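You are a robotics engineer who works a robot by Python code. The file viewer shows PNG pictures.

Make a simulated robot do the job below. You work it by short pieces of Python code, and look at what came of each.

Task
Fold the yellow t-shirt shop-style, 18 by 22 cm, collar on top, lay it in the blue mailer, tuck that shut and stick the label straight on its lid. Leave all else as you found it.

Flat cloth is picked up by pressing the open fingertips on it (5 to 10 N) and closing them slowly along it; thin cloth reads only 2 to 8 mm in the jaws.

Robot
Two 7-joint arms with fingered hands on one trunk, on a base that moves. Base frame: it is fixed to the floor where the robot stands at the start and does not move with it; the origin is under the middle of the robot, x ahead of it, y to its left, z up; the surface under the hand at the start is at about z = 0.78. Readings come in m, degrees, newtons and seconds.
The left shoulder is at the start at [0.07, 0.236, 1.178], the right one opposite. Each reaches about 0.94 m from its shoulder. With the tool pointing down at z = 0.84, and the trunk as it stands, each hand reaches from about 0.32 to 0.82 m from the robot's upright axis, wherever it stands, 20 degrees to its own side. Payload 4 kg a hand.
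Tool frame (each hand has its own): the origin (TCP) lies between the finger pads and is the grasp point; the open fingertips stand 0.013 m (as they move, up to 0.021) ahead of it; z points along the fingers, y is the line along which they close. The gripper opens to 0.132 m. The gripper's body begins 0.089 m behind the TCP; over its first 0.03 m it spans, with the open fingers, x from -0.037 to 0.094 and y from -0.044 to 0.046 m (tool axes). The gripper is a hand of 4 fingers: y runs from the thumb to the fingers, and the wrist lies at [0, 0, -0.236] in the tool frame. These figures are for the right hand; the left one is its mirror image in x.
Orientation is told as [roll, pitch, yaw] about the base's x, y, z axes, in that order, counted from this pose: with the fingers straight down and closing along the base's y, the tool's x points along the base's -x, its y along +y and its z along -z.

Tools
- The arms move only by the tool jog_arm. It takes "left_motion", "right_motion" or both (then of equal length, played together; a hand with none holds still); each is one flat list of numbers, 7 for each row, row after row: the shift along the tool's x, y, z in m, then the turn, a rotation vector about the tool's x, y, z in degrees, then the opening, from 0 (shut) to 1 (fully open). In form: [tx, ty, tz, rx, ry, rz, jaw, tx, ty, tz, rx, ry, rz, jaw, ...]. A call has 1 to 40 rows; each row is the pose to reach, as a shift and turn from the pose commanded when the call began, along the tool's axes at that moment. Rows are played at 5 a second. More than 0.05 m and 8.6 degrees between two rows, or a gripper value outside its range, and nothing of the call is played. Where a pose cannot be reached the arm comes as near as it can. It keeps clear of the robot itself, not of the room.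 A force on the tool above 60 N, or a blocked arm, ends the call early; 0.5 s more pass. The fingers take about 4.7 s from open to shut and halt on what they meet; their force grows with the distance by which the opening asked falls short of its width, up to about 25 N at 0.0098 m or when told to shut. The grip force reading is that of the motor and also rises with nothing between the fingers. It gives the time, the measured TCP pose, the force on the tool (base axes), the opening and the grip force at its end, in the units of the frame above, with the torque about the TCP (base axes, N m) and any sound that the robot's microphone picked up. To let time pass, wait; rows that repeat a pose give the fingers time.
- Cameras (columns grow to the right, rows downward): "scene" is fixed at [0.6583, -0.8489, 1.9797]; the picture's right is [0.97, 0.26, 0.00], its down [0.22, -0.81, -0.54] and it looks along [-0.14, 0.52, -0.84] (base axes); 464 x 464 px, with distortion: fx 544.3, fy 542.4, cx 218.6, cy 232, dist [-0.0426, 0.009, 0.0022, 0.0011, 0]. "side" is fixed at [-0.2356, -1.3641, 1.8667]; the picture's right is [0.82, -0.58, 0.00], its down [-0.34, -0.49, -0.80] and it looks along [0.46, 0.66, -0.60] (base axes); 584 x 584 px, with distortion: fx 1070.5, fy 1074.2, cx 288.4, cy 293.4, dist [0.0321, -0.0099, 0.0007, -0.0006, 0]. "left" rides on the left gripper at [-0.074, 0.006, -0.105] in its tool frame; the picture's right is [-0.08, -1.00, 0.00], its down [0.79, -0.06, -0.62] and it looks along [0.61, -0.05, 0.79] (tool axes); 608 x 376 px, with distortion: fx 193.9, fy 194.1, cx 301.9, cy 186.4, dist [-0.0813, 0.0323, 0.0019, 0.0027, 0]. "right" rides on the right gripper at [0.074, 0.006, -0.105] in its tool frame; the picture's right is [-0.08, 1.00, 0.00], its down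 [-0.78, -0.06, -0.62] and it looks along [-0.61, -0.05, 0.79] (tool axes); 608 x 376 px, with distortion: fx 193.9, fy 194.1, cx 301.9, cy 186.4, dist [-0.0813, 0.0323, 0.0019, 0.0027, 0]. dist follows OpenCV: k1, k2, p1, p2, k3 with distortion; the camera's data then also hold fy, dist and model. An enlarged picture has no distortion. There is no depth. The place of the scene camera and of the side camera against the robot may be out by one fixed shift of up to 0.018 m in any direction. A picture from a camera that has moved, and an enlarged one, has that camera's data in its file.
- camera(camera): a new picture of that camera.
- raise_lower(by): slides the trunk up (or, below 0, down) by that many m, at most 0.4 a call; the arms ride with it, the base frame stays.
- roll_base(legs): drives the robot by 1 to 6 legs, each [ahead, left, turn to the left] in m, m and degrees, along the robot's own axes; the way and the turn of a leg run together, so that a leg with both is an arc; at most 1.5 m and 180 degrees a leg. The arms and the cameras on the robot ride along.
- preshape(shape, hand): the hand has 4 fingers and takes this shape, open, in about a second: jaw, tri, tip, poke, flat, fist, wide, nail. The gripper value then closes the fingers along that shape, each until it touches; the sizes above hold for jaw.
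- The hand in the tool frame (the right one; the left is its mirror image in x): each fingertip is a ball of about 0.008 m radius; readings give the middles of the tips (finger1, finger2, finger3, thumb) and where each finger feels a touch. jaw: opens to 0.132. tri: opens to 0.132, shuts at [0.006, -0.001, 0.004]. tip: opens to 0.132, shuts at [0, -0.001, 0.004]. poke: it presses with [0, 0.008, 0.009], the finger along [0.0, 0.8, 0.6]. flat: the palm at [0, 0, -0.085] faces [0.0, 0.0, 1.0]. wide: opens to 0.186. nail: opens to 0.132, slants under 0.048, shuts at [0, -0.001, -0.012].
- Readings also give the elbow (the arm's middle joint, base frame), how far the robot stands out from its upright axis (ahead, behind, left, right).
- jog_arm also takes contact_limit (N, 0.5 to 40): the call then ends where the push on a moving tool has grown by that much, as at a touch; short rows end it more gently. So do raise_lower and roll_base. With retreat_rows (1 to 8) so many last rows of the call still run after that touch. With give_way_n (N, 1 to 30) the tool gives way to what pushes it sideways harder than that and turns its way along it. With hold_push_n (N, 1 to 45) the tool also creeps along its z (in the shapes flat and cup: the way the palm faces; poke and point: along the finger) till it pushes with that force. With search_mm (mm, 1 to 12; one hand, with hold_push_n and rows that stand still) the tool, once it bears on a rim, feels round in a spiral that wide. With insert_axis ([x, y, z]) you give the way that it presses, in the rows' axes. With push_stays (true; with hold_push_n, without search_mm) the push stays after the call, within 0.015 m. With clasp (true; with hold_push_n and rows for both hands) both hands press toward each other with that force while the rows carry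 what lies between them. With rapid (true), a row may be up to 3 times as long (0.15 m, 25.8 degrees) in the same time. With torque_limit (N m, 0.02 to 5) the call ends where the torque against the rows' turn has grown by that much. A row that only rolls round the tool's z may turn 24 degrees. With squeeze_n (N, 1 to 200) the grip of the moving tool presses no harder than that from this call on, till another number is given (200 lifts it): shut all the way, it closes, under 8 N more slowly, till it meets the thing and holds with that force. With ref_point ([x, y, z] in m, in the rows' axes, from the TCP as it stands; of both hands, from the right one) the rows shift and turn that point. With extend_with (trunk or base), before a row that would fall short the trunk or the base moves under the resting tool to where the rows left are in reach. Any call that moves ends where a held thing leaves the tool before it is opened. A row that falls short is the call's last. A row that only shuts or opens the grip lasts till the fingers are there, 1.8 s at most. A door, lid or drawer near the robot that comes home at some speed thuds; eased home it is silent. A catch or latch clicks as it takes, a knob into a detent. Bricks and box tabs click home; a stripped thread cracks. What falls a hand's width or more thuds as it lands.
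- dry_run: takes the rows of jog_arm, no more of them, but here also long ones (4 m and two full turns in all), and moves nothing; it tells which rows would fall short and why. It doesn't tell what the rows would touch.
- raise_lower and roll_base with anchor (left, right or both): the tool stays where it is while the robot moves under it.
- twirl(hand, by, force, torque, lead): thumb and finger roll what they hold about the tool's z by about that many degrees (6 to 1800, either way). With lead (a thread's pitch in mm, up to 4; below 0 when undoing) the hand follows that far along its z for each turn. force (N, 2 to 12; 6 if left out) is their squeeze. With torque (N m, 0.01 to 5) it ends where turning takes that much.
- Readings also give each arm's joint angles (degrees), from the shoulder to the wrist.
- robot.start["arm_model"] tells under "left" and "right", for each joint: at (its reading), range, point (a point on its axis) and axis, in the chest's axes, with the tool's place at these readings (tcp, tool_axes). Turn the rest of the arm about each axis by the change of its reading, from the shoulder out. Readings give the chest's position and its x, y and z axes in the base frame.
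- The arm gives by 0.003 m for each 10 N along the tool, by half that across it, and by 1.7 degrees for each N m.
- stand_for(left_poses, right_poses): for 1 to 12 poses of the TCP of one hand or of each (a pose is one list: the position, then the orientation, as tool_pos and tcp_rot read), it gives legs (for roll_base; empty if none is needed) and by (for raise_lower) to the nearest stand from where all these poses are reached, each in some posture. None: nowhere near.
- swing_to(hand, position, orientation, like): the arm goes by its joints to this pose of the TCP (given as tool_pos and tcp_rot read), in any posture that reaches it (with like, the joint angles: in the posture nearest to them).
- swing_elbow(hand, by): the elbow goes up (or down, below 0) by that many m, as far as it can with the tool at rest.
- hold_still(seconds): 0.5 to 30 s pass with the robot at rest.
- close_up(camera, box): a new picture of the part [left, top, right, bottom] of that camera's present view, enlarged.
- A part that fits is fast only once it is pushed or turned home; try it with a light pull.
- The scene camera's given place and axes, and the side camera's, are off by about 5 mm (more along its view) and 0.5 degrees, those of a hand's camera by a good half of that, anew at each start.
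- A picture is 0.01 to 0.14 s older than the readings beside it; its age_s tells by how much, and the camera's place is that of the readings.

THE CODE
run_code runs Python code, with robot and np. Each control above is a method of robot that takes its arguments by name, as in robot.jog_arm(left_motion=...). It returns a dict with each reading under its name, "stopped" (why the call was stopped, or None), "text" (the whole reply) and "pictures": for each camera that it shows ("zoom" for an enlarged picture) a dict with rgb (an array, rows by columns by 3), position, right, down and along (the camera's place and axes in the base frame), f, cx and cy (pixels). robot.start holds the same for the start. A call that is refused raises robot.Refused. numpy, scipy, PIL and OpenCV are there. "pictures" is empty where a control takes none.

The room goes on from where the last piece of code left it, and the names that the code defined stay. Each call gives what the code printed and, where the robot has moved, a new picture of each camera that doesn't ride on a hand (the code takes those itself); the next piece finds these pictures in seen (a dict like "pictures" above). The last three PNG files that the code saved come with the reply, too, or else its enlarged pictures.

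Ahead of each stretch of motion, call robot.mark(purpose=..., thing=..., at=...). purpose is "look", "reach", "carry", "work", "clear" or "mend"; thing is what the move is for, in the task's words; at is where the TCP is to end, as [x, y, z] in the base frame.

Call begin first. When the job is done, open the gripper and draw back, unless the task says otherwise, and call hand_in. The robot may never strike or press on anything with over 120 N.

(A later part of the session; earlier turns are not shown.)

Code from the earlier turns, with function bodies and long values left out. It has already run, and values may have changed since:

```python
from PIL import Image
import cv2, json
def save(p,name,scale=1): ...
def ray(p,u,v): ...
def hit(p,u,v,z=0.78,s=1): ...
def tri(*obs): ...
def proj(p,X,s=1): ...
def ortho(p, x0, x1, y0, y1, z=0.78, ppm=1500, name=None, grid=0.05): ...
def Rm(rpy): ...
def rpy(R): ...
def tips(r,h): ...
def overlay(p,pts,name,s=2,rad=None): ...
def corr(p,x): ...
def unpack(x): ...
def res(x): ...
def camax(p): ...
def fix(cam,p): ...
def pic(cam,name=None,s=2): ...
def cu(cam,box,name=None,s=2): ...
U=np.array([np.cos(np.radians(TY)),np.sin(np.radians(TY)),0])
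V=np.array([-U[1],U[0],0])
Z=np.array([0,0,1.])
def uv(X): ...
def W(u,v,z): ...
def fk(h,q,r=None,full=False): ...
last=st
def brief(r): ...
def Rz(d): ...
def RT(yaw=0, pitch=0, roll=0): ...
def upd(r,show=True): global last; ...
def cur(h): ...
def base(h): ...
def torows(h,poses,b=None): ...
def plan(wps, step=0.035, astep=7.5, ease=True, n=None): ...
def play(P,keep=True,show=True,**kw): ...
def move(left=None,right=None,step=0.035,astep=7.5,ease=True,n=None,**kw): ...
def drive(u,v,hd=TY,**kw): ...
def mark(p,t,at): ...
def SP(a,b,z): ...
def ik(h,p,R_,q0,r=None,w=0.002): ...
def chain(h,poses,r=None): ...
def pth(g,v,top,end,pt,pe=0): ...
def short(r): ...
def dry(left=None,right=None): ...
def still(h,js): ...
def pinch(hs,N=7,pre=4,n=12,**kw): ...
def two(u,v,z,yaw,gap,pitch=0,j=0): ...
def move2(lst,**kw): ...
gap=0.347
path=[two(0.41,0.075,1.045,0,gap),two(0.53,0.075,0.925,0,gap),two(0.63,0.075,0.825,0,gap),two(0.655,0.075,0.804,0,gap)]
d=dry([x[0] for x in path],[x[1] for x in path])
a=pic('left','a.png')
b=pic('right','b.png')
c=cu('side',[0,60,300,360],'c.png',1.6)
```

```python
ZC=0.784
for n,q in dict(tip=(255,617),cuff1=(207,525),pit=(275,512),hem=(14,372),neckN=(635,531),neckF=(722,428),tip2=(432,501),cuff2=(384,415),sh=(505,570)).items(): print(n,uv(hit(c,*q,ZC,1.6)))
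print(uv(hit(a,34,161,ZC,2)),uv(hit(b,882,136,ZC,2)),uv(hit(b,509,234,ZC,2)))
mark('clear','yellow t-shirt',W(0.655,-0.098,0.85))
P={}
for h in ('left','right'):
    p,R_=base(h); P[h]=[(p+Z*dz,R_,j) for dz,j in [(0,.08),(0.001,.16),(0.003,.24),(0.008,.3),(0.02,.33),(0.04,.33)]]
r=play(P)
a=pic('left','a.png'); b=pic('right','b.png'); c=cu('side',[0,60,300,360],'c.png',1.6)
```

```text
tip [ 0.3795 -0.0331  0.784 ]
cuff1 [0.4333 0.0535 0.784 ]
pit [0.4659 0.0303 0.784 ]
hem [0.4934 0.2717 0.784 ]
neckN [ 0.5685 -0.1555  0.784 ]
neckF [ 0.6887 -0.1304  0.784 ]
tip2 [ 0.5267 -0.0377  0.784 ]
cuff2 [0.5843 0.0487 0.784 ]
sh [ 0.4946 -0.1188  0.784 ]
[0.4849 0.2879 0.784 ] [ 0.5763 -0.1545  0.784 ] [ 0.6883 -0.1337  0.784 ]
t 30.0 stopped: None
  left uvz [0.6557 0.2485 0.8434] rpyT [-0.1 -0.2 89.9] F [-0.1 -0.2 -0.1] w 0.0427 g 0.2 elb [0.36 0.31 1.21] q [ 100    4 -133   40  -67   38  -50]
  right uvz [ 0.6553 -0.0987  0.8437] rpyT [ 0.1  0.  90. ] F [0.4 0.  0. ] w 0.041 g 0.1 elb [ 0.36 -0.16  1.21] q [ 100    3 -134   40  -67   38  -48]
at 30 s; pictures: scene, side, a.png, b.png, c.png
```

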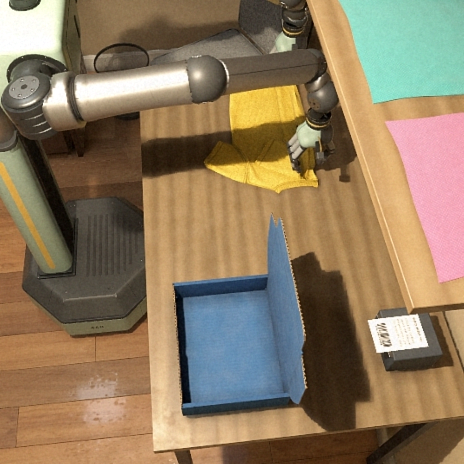

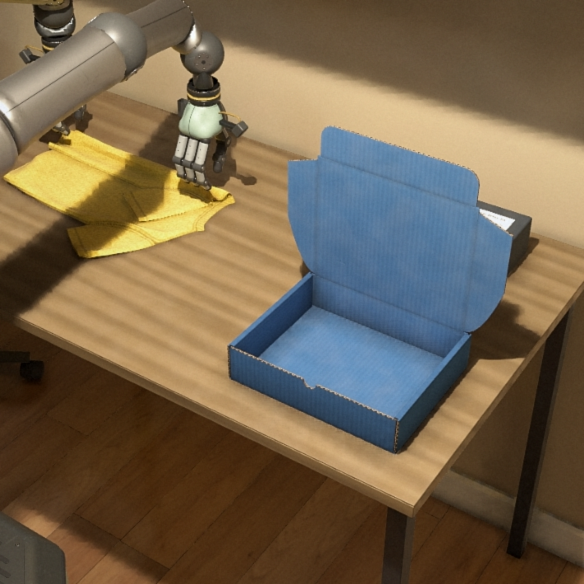

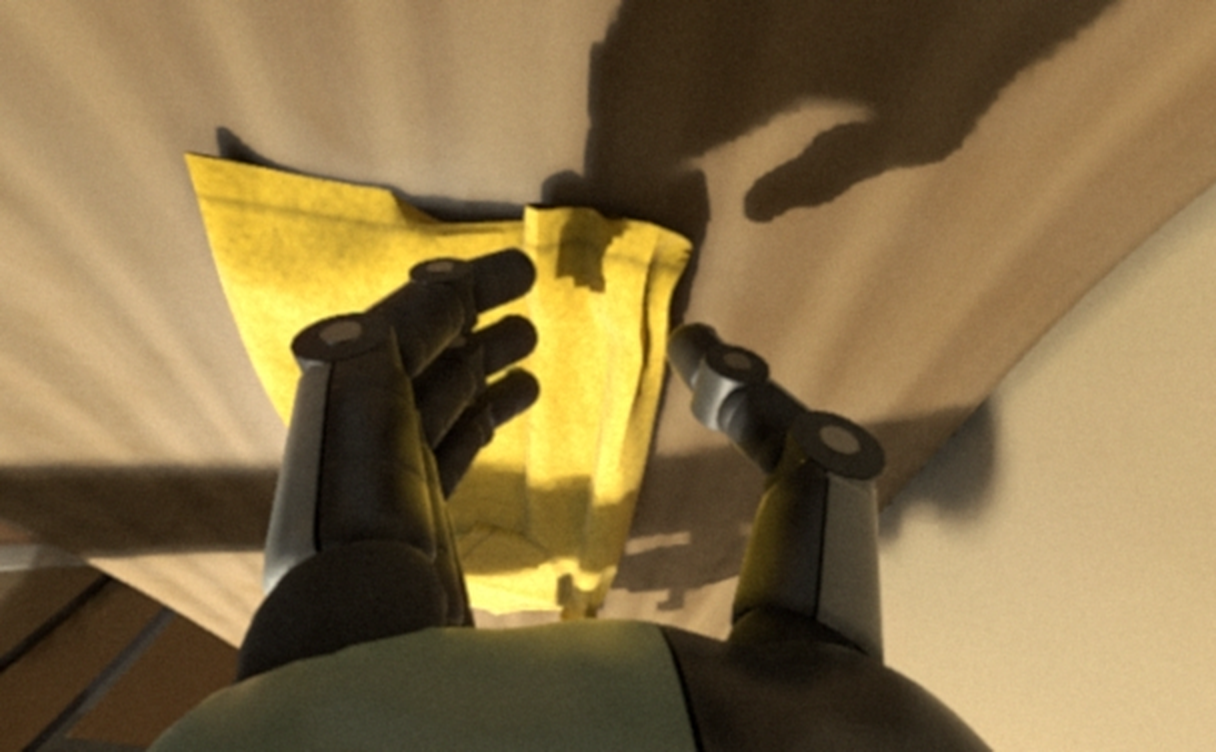

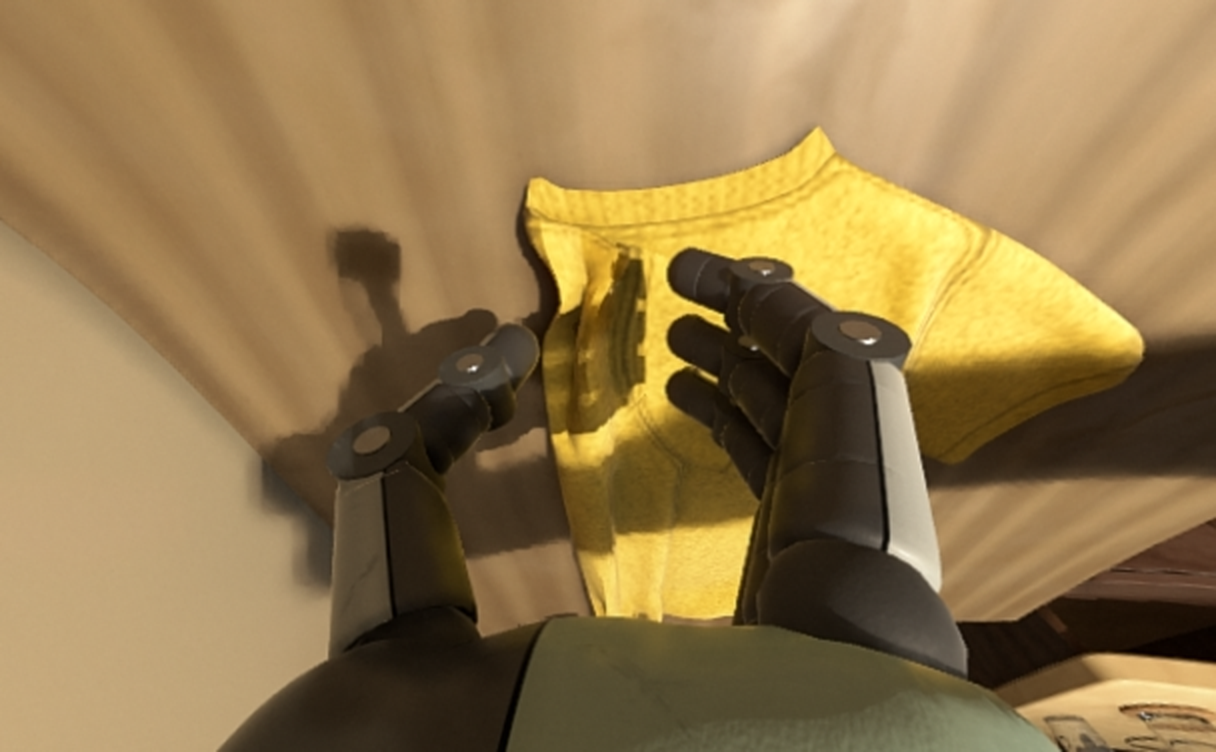

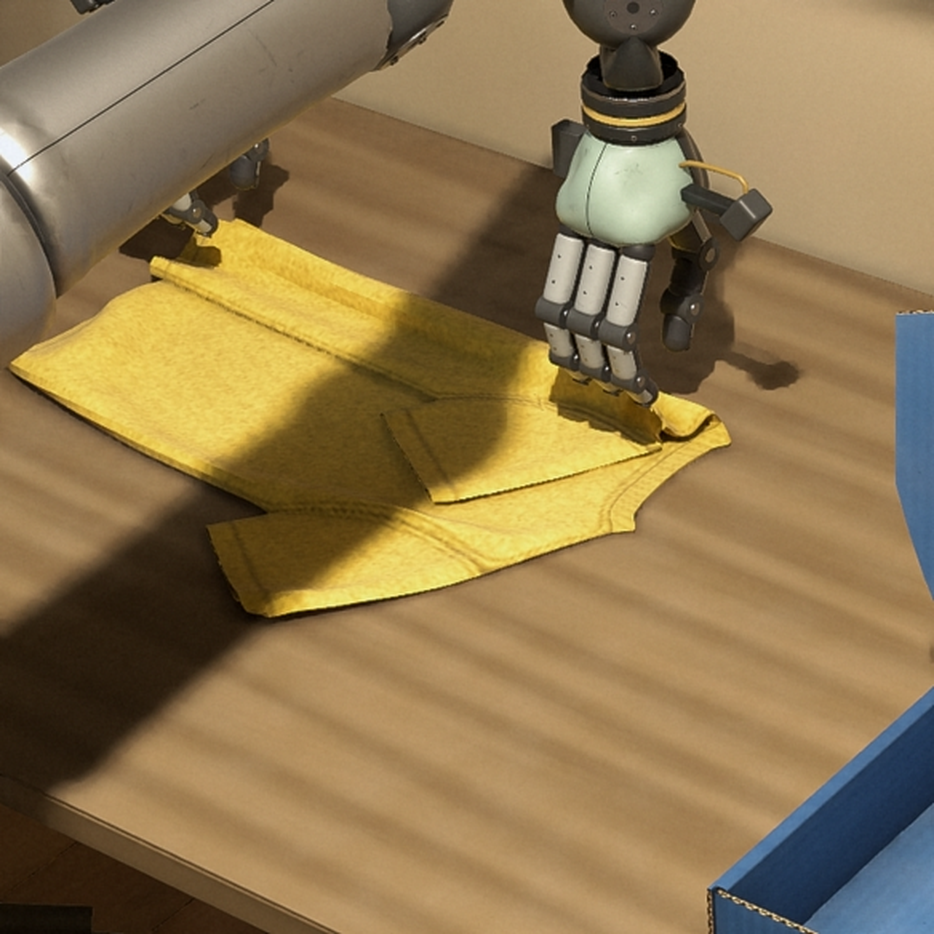

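```python
def orthoT(p,u0,u1,v0,v1,z=0.784,ppm=1600,grid=0.05,pts=None):
    Wd=int(round((v1-v0)*ppm));H=int(round((u1-u0)*ppm))
    vv,uu=np.meshgrid(v1-(np.arange(Wd)+.5)/ppm,u1-(np.arange(H)+.5)/ppm)
    Pp=uu.reshape(-1,1)*U+vv.reshape(-1,1)*V+z*Z
    q=proj(p,Pp).astype(np.float32); D=Pp-p['position']; dep=D@p['along']; q[dep<0.35*np.linalg.norm(D,axis=1)]=-100
    g=cv2.remap(np.ascontiguousarray(p['rgb'].astype(np.uint8)),q[:,0].reshape(H,Wd),q[:,1].reshape(H,Wd),cv2.INTER_CUBIC)
    if grid:
        for x in np.arange(np.ceil(u0/grid)*grid,u1,grid):
            r_=int((u1-x)*ppm);g[r_:r_+1,::4]=(0,160,255);cv2.putText(g,'%.2f'%x,(0,r_-2),0,.4,(255,255,255),1)
        for y in np.arange(np.ceil(v0/grid)*grid,v1,grid):
            c_=int((v1-y)*ppm);g[::4,c_:c_+1]=(0,160,255);cv2.putText(g,'%.2f'%y,(c_+2,12),0,.4,(255,255,255),1)
    if pts is not None:
        for X in np.atleast_2d(pts):
            x=uv(X); cv2.circle(g,(int((v1-x[1])*ppm),int((u1-x[0])*ppm)),int(0.008*ppm),(255,0,0),1)
    return g
def sv(im,name): Image.fromarray(im).save(name)
d=cu('scene',[195,60,345,210],'d.png',2)
sv(np.vstack([orthoT(d,0.36,0.74,-0.2,0.34),orthoT(c,0.36,0.74,-0.2,0.34)]),'a.png')
sv(np.hstack([orthoT(a,0.36,0.74,0.06,0.34),orthoT(b,0.36,0.74,-0.2,0.06)]),'b.png')
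```

```text
at 30 s; pictures: d.png, a.png, b.png
```

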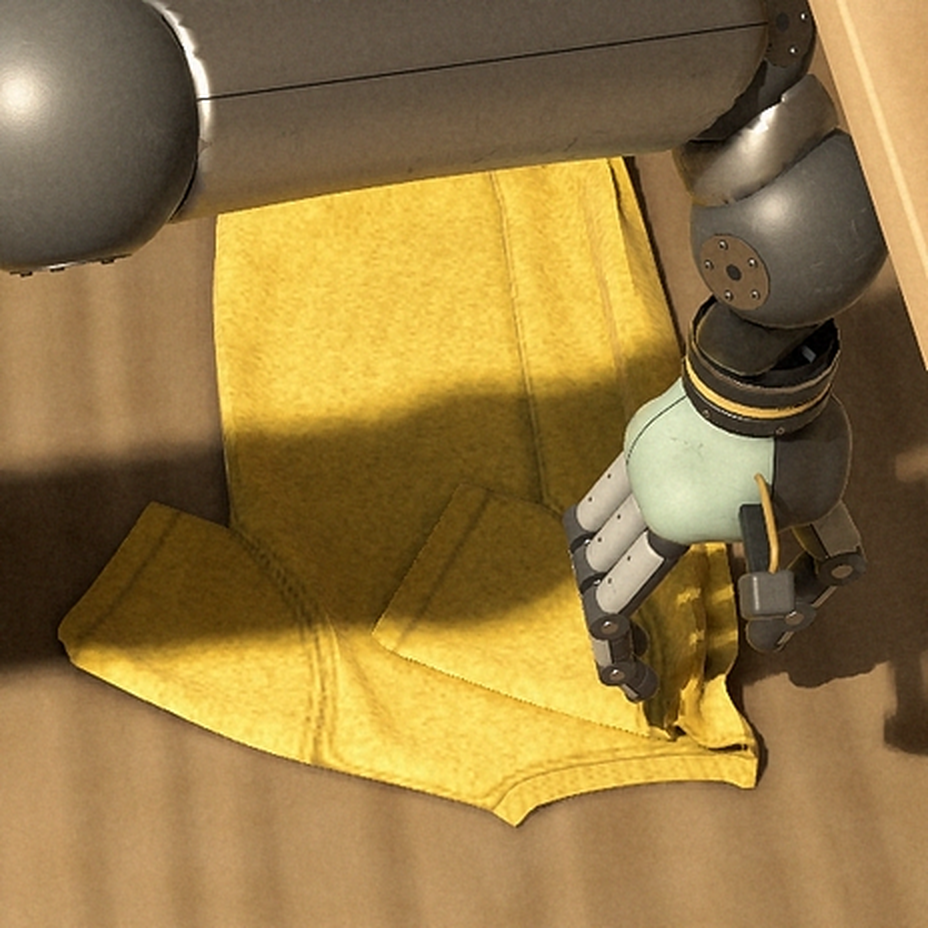

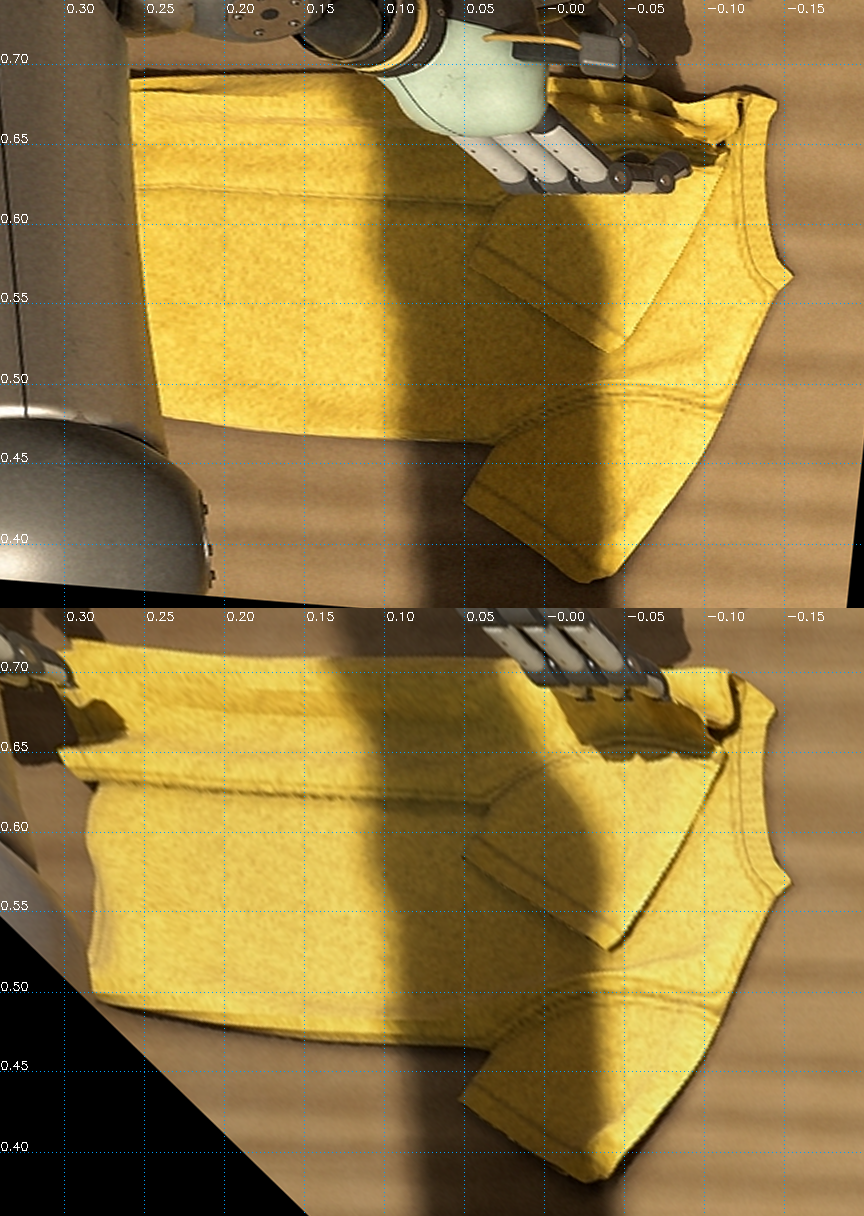

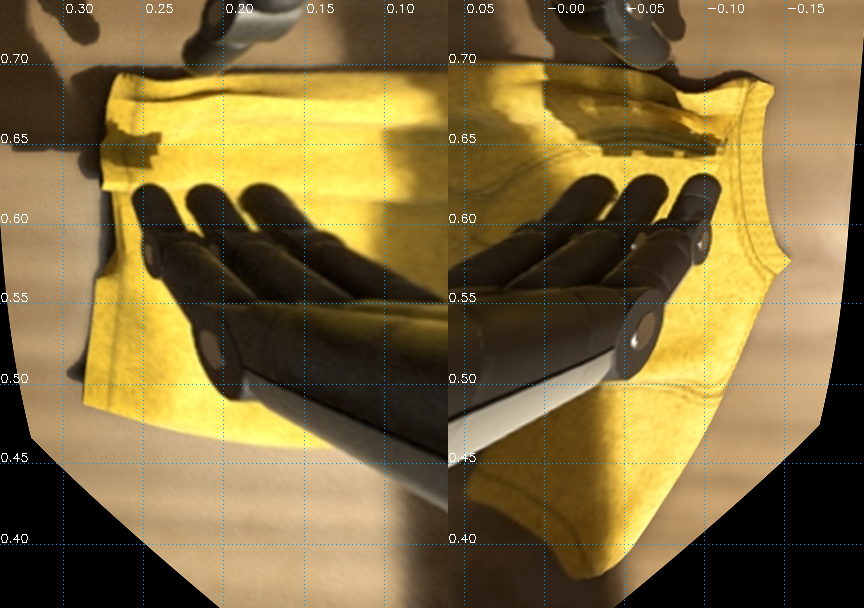

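```python
e1=cu('left',[230,75,390,235],'a.png',1.6)
e2=cu('right',[230,70,390,230],'b.png',1.6)
e3=cu('side',[30,110,250,260],'c.png',2.2)
print(e1['rgb'].shape,e3['rgb'].shape)
```

```text
(378, 608, 3) (584, 584, 3)
at 30 s; pictures: a.png, b.png, c.png
```

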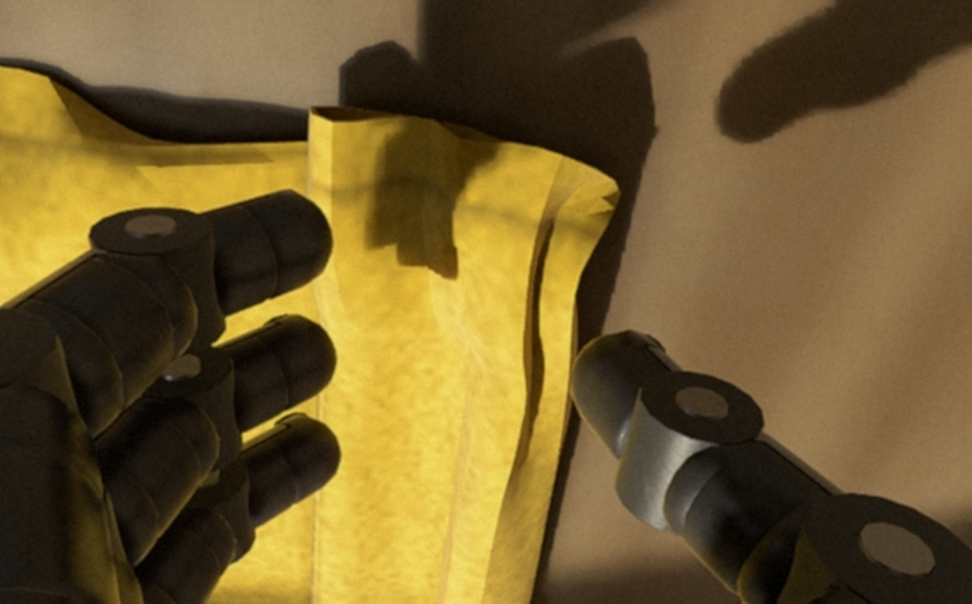

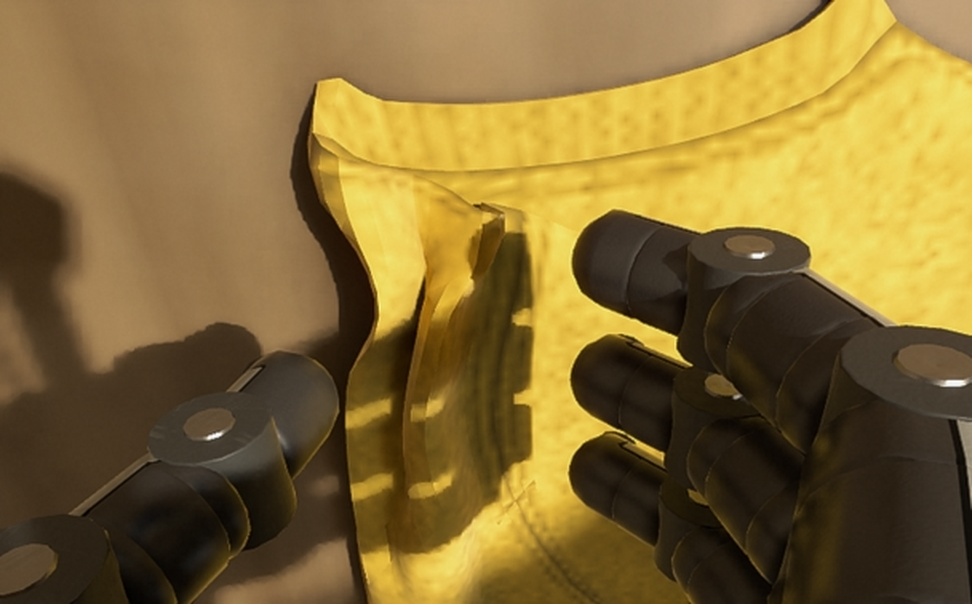

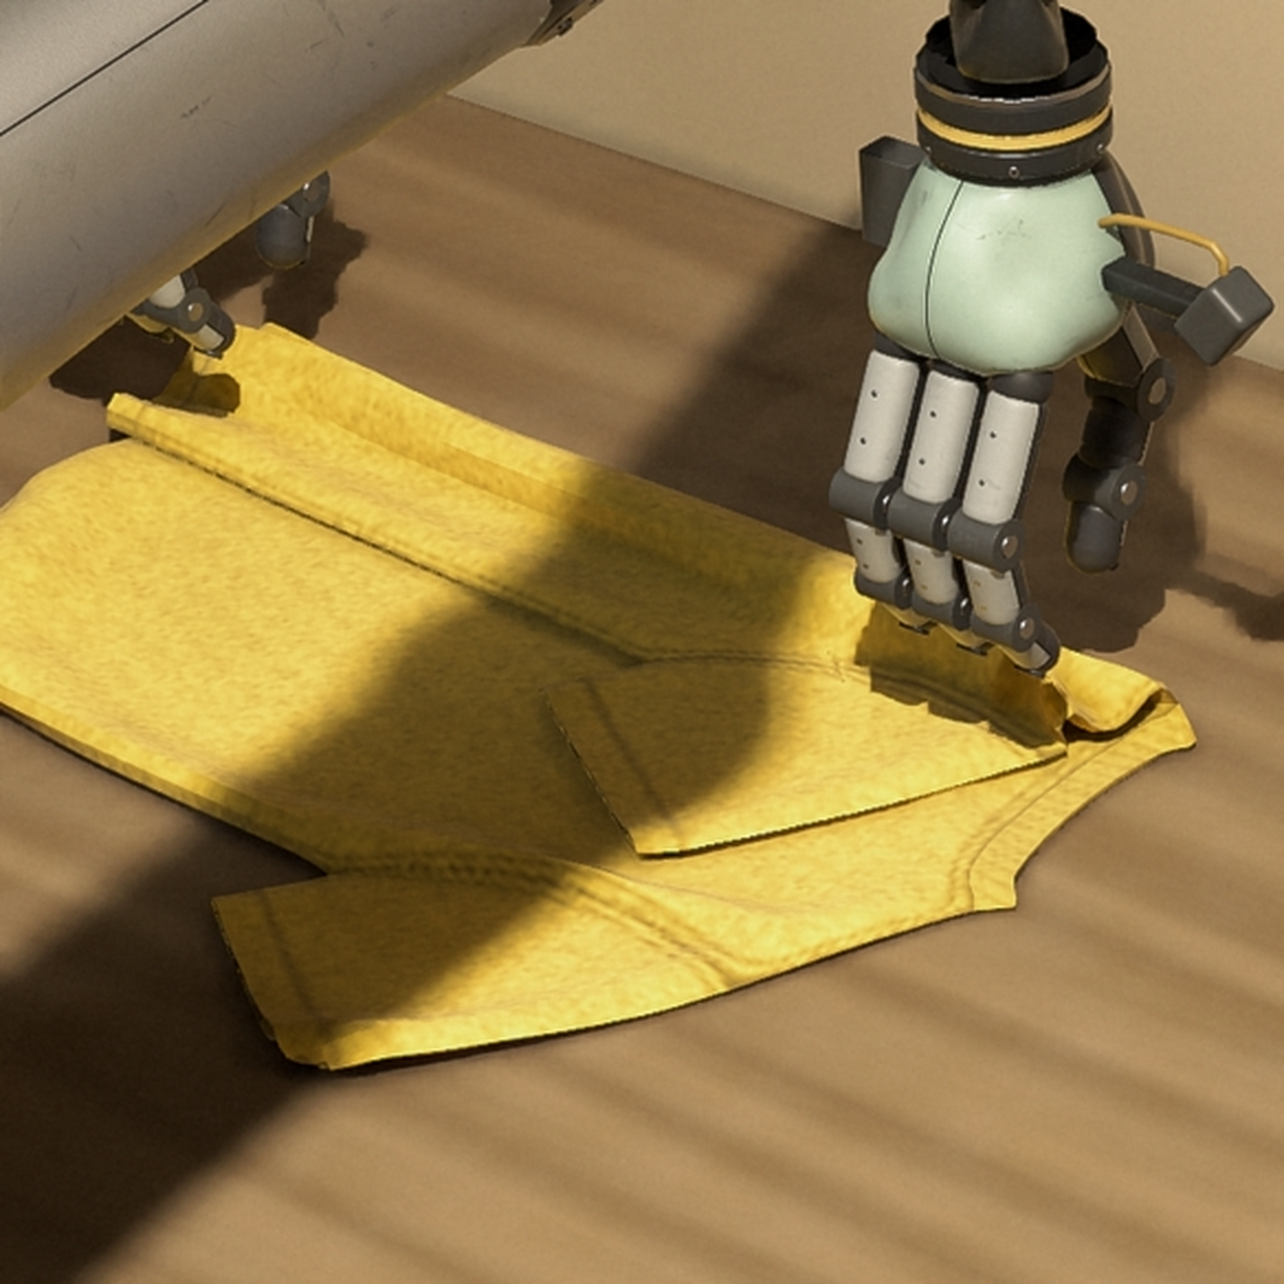

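```python
for n,o in dict(ridge2R=((e3,1052,672,2.2),(e2,487,205,1.6)),ridge1R=((e3,1160,685,2.2),(e2,320,140,1.6)),neckF=((e3,1195,745,2.2),(e2,338,80,1.6)),neckN=((e3,1015,908,2.2),(b,819,127,2)),base2=((e3,1066,754,2.2),(e2,525,212,1.6)),
   hemflap=((e3,120,394,2.2),(e1,322,108,1.6)),hemridge=((e3,267,323,2.2),(e1,563,154,1.6)),hemN=((c,9,366,1.6),(a,185,153,2))).items():
    X,e=tri(*o); print(n,uv(X),e)
print(uv(tips(last,'left')),uv(tips(last,'right')))
f1=cu('scene',[275,115,355,195]); overlay(f1,tips(last,'right'),'a.png',2,0.008)
f2=cu('side',[160,110,260,210]); overlay(f2,tips(last,'right'),'b.png',1.6,0.008)
```

```text
ridge2R [ 0.6489 -0.1182  0.8136] [0.0068, 0.0068]
ridge1R [ 0.6828 -0.132   0.7986] [0.0036, 0.0036]
neckF [ 0.6821 -0.1419  0.7801] [0.0004, 0.0004]
neckN [ 0.5736 -0.1526  0.7798] [0.0013, 0.0013]
base2 [ 0.644  -0.1156  0.788 ] [0.0023, 0.0023]
hemflap [0.6286 0.2801 0.8007] [0.0022, 0.0022]
hemridge [0.684  0.2712 0.8024] [0.0092, 0.0092]
hemN [0.4945 0.2846 0.7854] [0.0056, 0.0056]
[[0.6258 0.2717 0.838 ]
 [0.6261 0.249  0.8376]
 [0.6257 0.2258 0.838 ]
 [0.6864 0.2485 0.839 ]] [[ 0.6263 -0.1219  0.838 ]
 [ 0.626  -0.099   0.8379]
 [ 0.6262 -0.0758  0.8387]
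 [ 0.6877 -0.0994  0.8399]]
at 30 s; pictures: a.png, b.png
```

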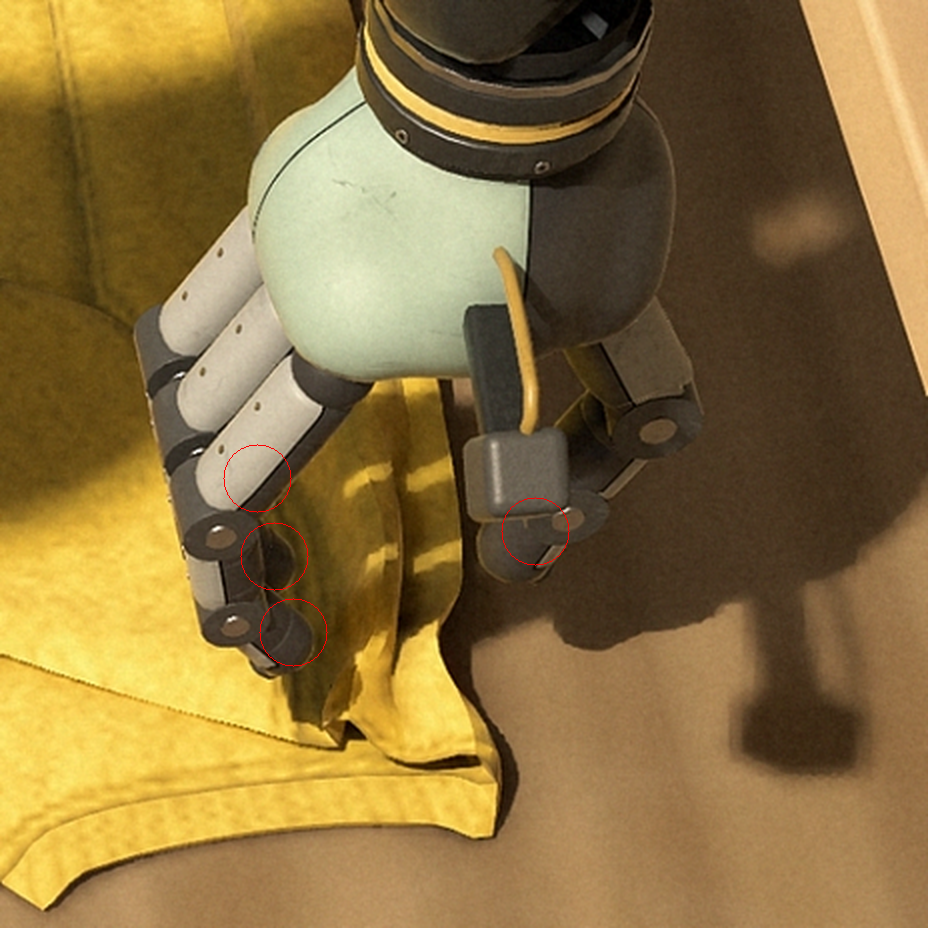

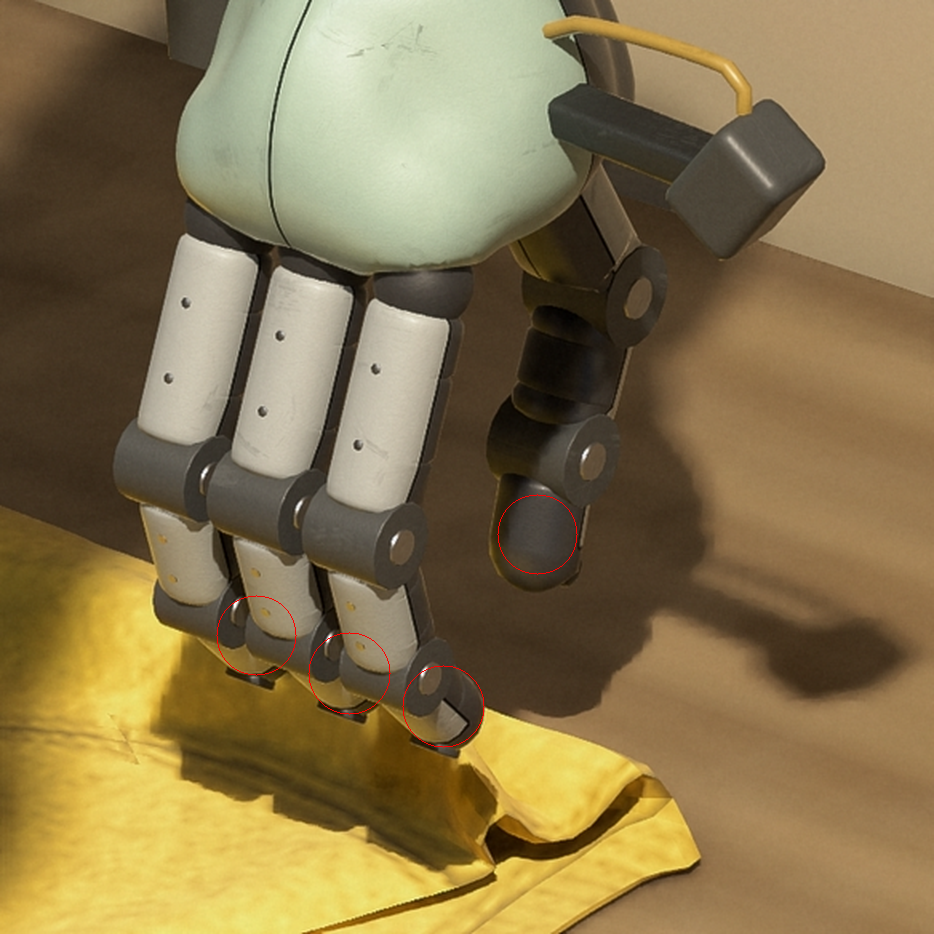

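```python
mark('mend','yellow t-shirt',W(0.72,-0.075,0.80))
r=drive(0.01,0.02,anchor='both')
def at_tip(tip,R_,j,which='f'):
    # TCP pose that puts the middle fingertip (or thumb) centre at tip
    y=0.008+0.066*j if which=='f' else -(0.010+0.066*j)
    return (np.array(tip)-R_@np.array([0,y,0.005 if which=='f' else 0.004]),R_,j)
Rp=RT(90,-14); jj=0.5
pl_=[at_tip(W(0.642,0.228,0.815),Rp,jj),at_tip(W(0.650,0.226,0.7955),Rp,jj),at_tip(W(0.694,0.226,0.7945),Rp,jj)]
pr_=[at_tip(W(0.624,-0.078,0.815),Rp,jj),at_tip(W(0.632,-0.075,0.7975),Rp,jj),at_tip(W(0.680,-0.075,0.7970),Rp,jj)]
d=dry(pl_,pr_)
if 'every row' in d['text']:
    r=move(pl_[:2],pr_[:2],step=0.015,astep=4,ease=False)
    print(uv(tips(last,'left')),uv(tips(last,'right')))
a=pic('left','a.png'); b=pic('right','b.png'); c=cu('side',[30,110,250,260],'c.png',1.8)
```

```text
t 32.5 stopped: None
  left uvz [0.6538 0.2503 0.8434] rpyT [ 0.  -0.1 89.9] F [-0.1  0.   0. ] w 0.0427 g 0.1 elb [0.4  0.37 1.24] q [ 105   24 -124   71  -67   22  -42]
  right uvz [ 0.654  -0.0973  0.8437] rpyT [ 0.1  0.  90.1] F [ 0.1 -0.  -0.1] w 0.0413 g 0.1 elb [ 0.42 -0.26  1.24] q [ 103   11 -121   66  -68   23  -35]
 base [0.0092 0.0214 0.    ] 21.0
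    every row is in reach
t 34.6 stopped: None
  left uvz [0.6908 0.2252 0.8104] rpyT [-13.9  -0.   90.1] F [0.4 0.1 0.3] w 0.0651 g 0.0 elb [0.4  0.38 1.22] q [ 101   26 -122   78  -56    4  -36]
  right uvz [ 0.6721 -0.0748  0.8125] rpyT [-13.9   0.1  89.9] F [0.1 0.1 0.7] w 0.0656 g 0.1 elb [ 0.42 -0.27  1.22] q [ 100   14 -120   77  -59    3  -26]
[[0.652  0.2474 0.7955]
 [0.6523 0.2247 0.7957]
 [0.6523 0.202  0.7957]
 [0.7322 0.2256 0.8178]] [[ 0.6343 -0.0981  0.7968]
 [ 0.6354 -0.0754  0.7962]
 [ 0.6333 -0.0521  0.7983]
 [ 0.7147 -0.0748  0.8184]]
at 35 s; pictures: scene, side, a.png, b.png, c.png
```

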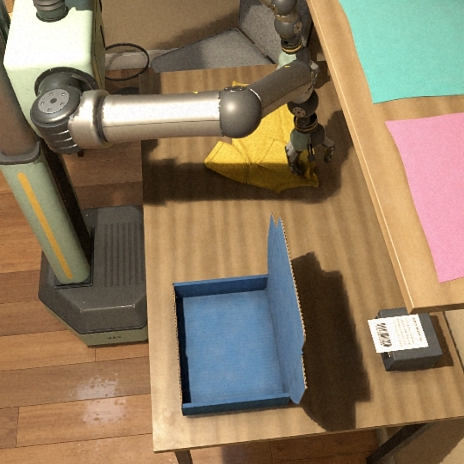

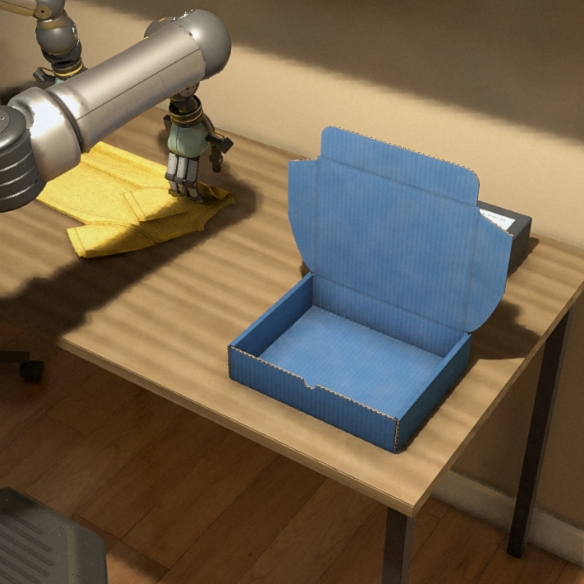

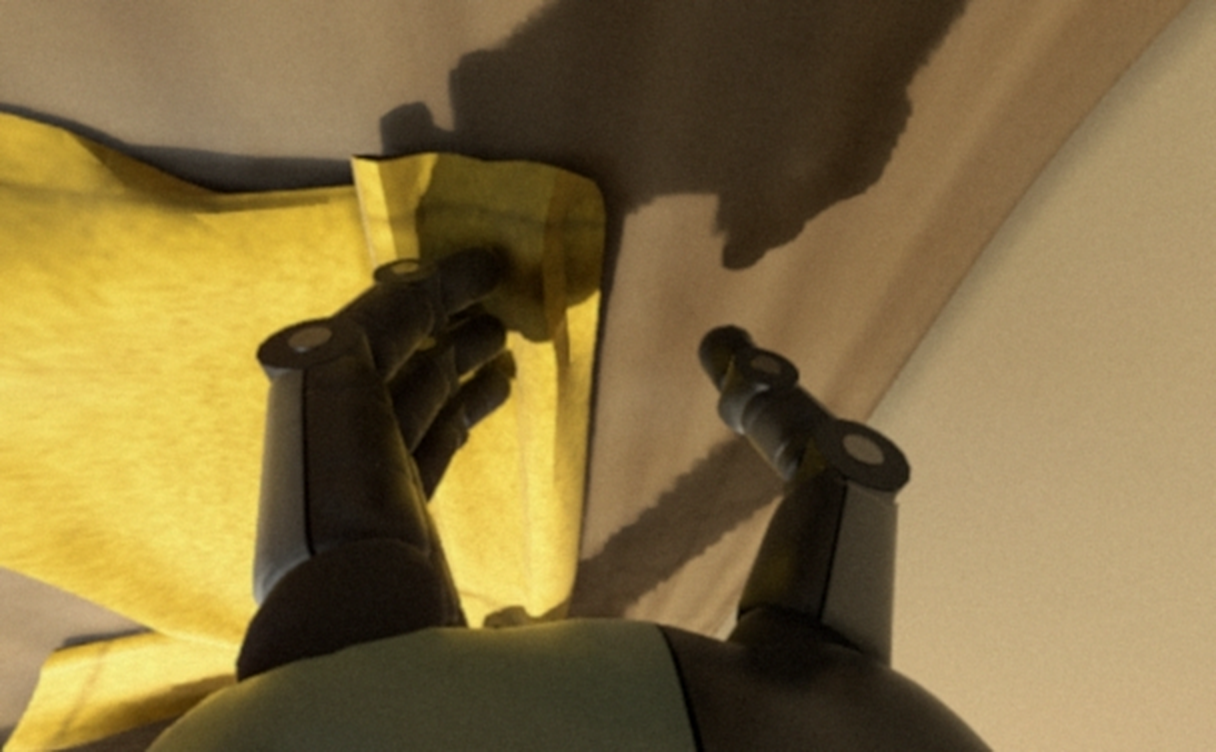

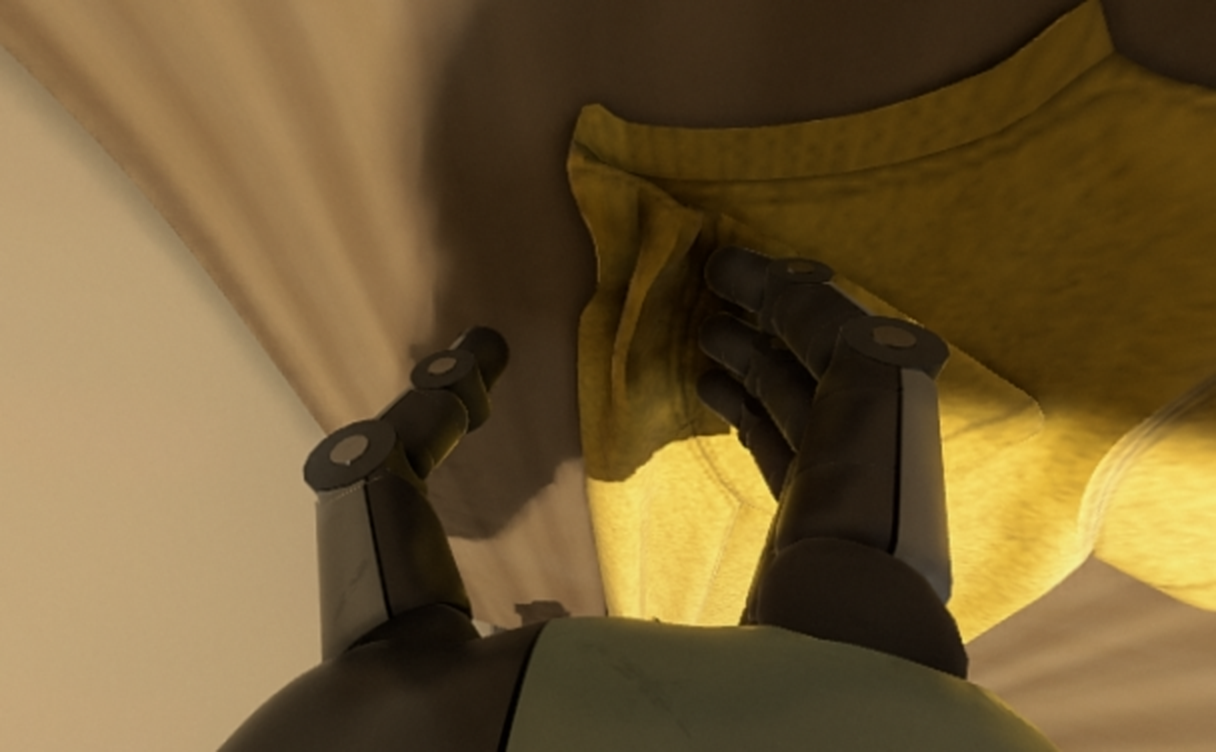

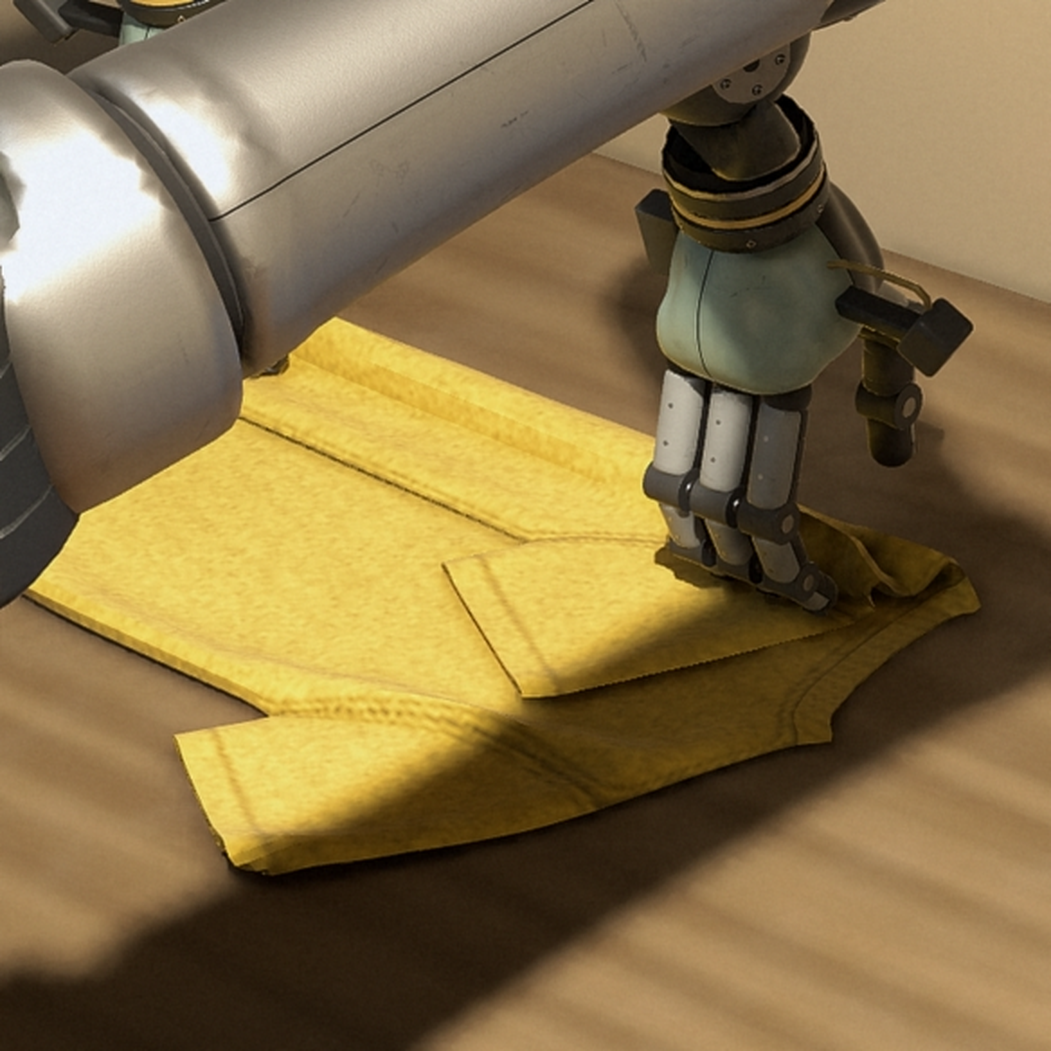

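```python
r=move([at_tip(W(0.680,0.226,0.796),Rp,jj)],[at_tip(W(0.664,-0.075,0.799),Rp,jj)],step=0.008,ease=False)
a=pic('left','a.png'); b=pic('right','b.png'); c=cu('side',[30,110,250,260],'c.png',1.8)
```

```text
t 36.8 stopped: None
  left uvz [0.7196 0.2247 0.812 ] rpyT [-14.    0.   90.1] F [ 0.2 -0.2 -0.1] w 0.0653 g 0.1 elb [0.41 0.36 1.22] q [ 100   22 -123   68  -56    8  -40]
  right uvz [ 0.7039 -0.0745  0.8138] rpyT [-13.9   0.1  89.9] F [0.1 0.2 0.8] w 0.0659 g 0.1 elb [ 0.42 -0.25  1.22] q [  99   11 -120   67  -59    7  -30]
at 37 s; pictures: scene, side, a.png, b.png, c.png
```

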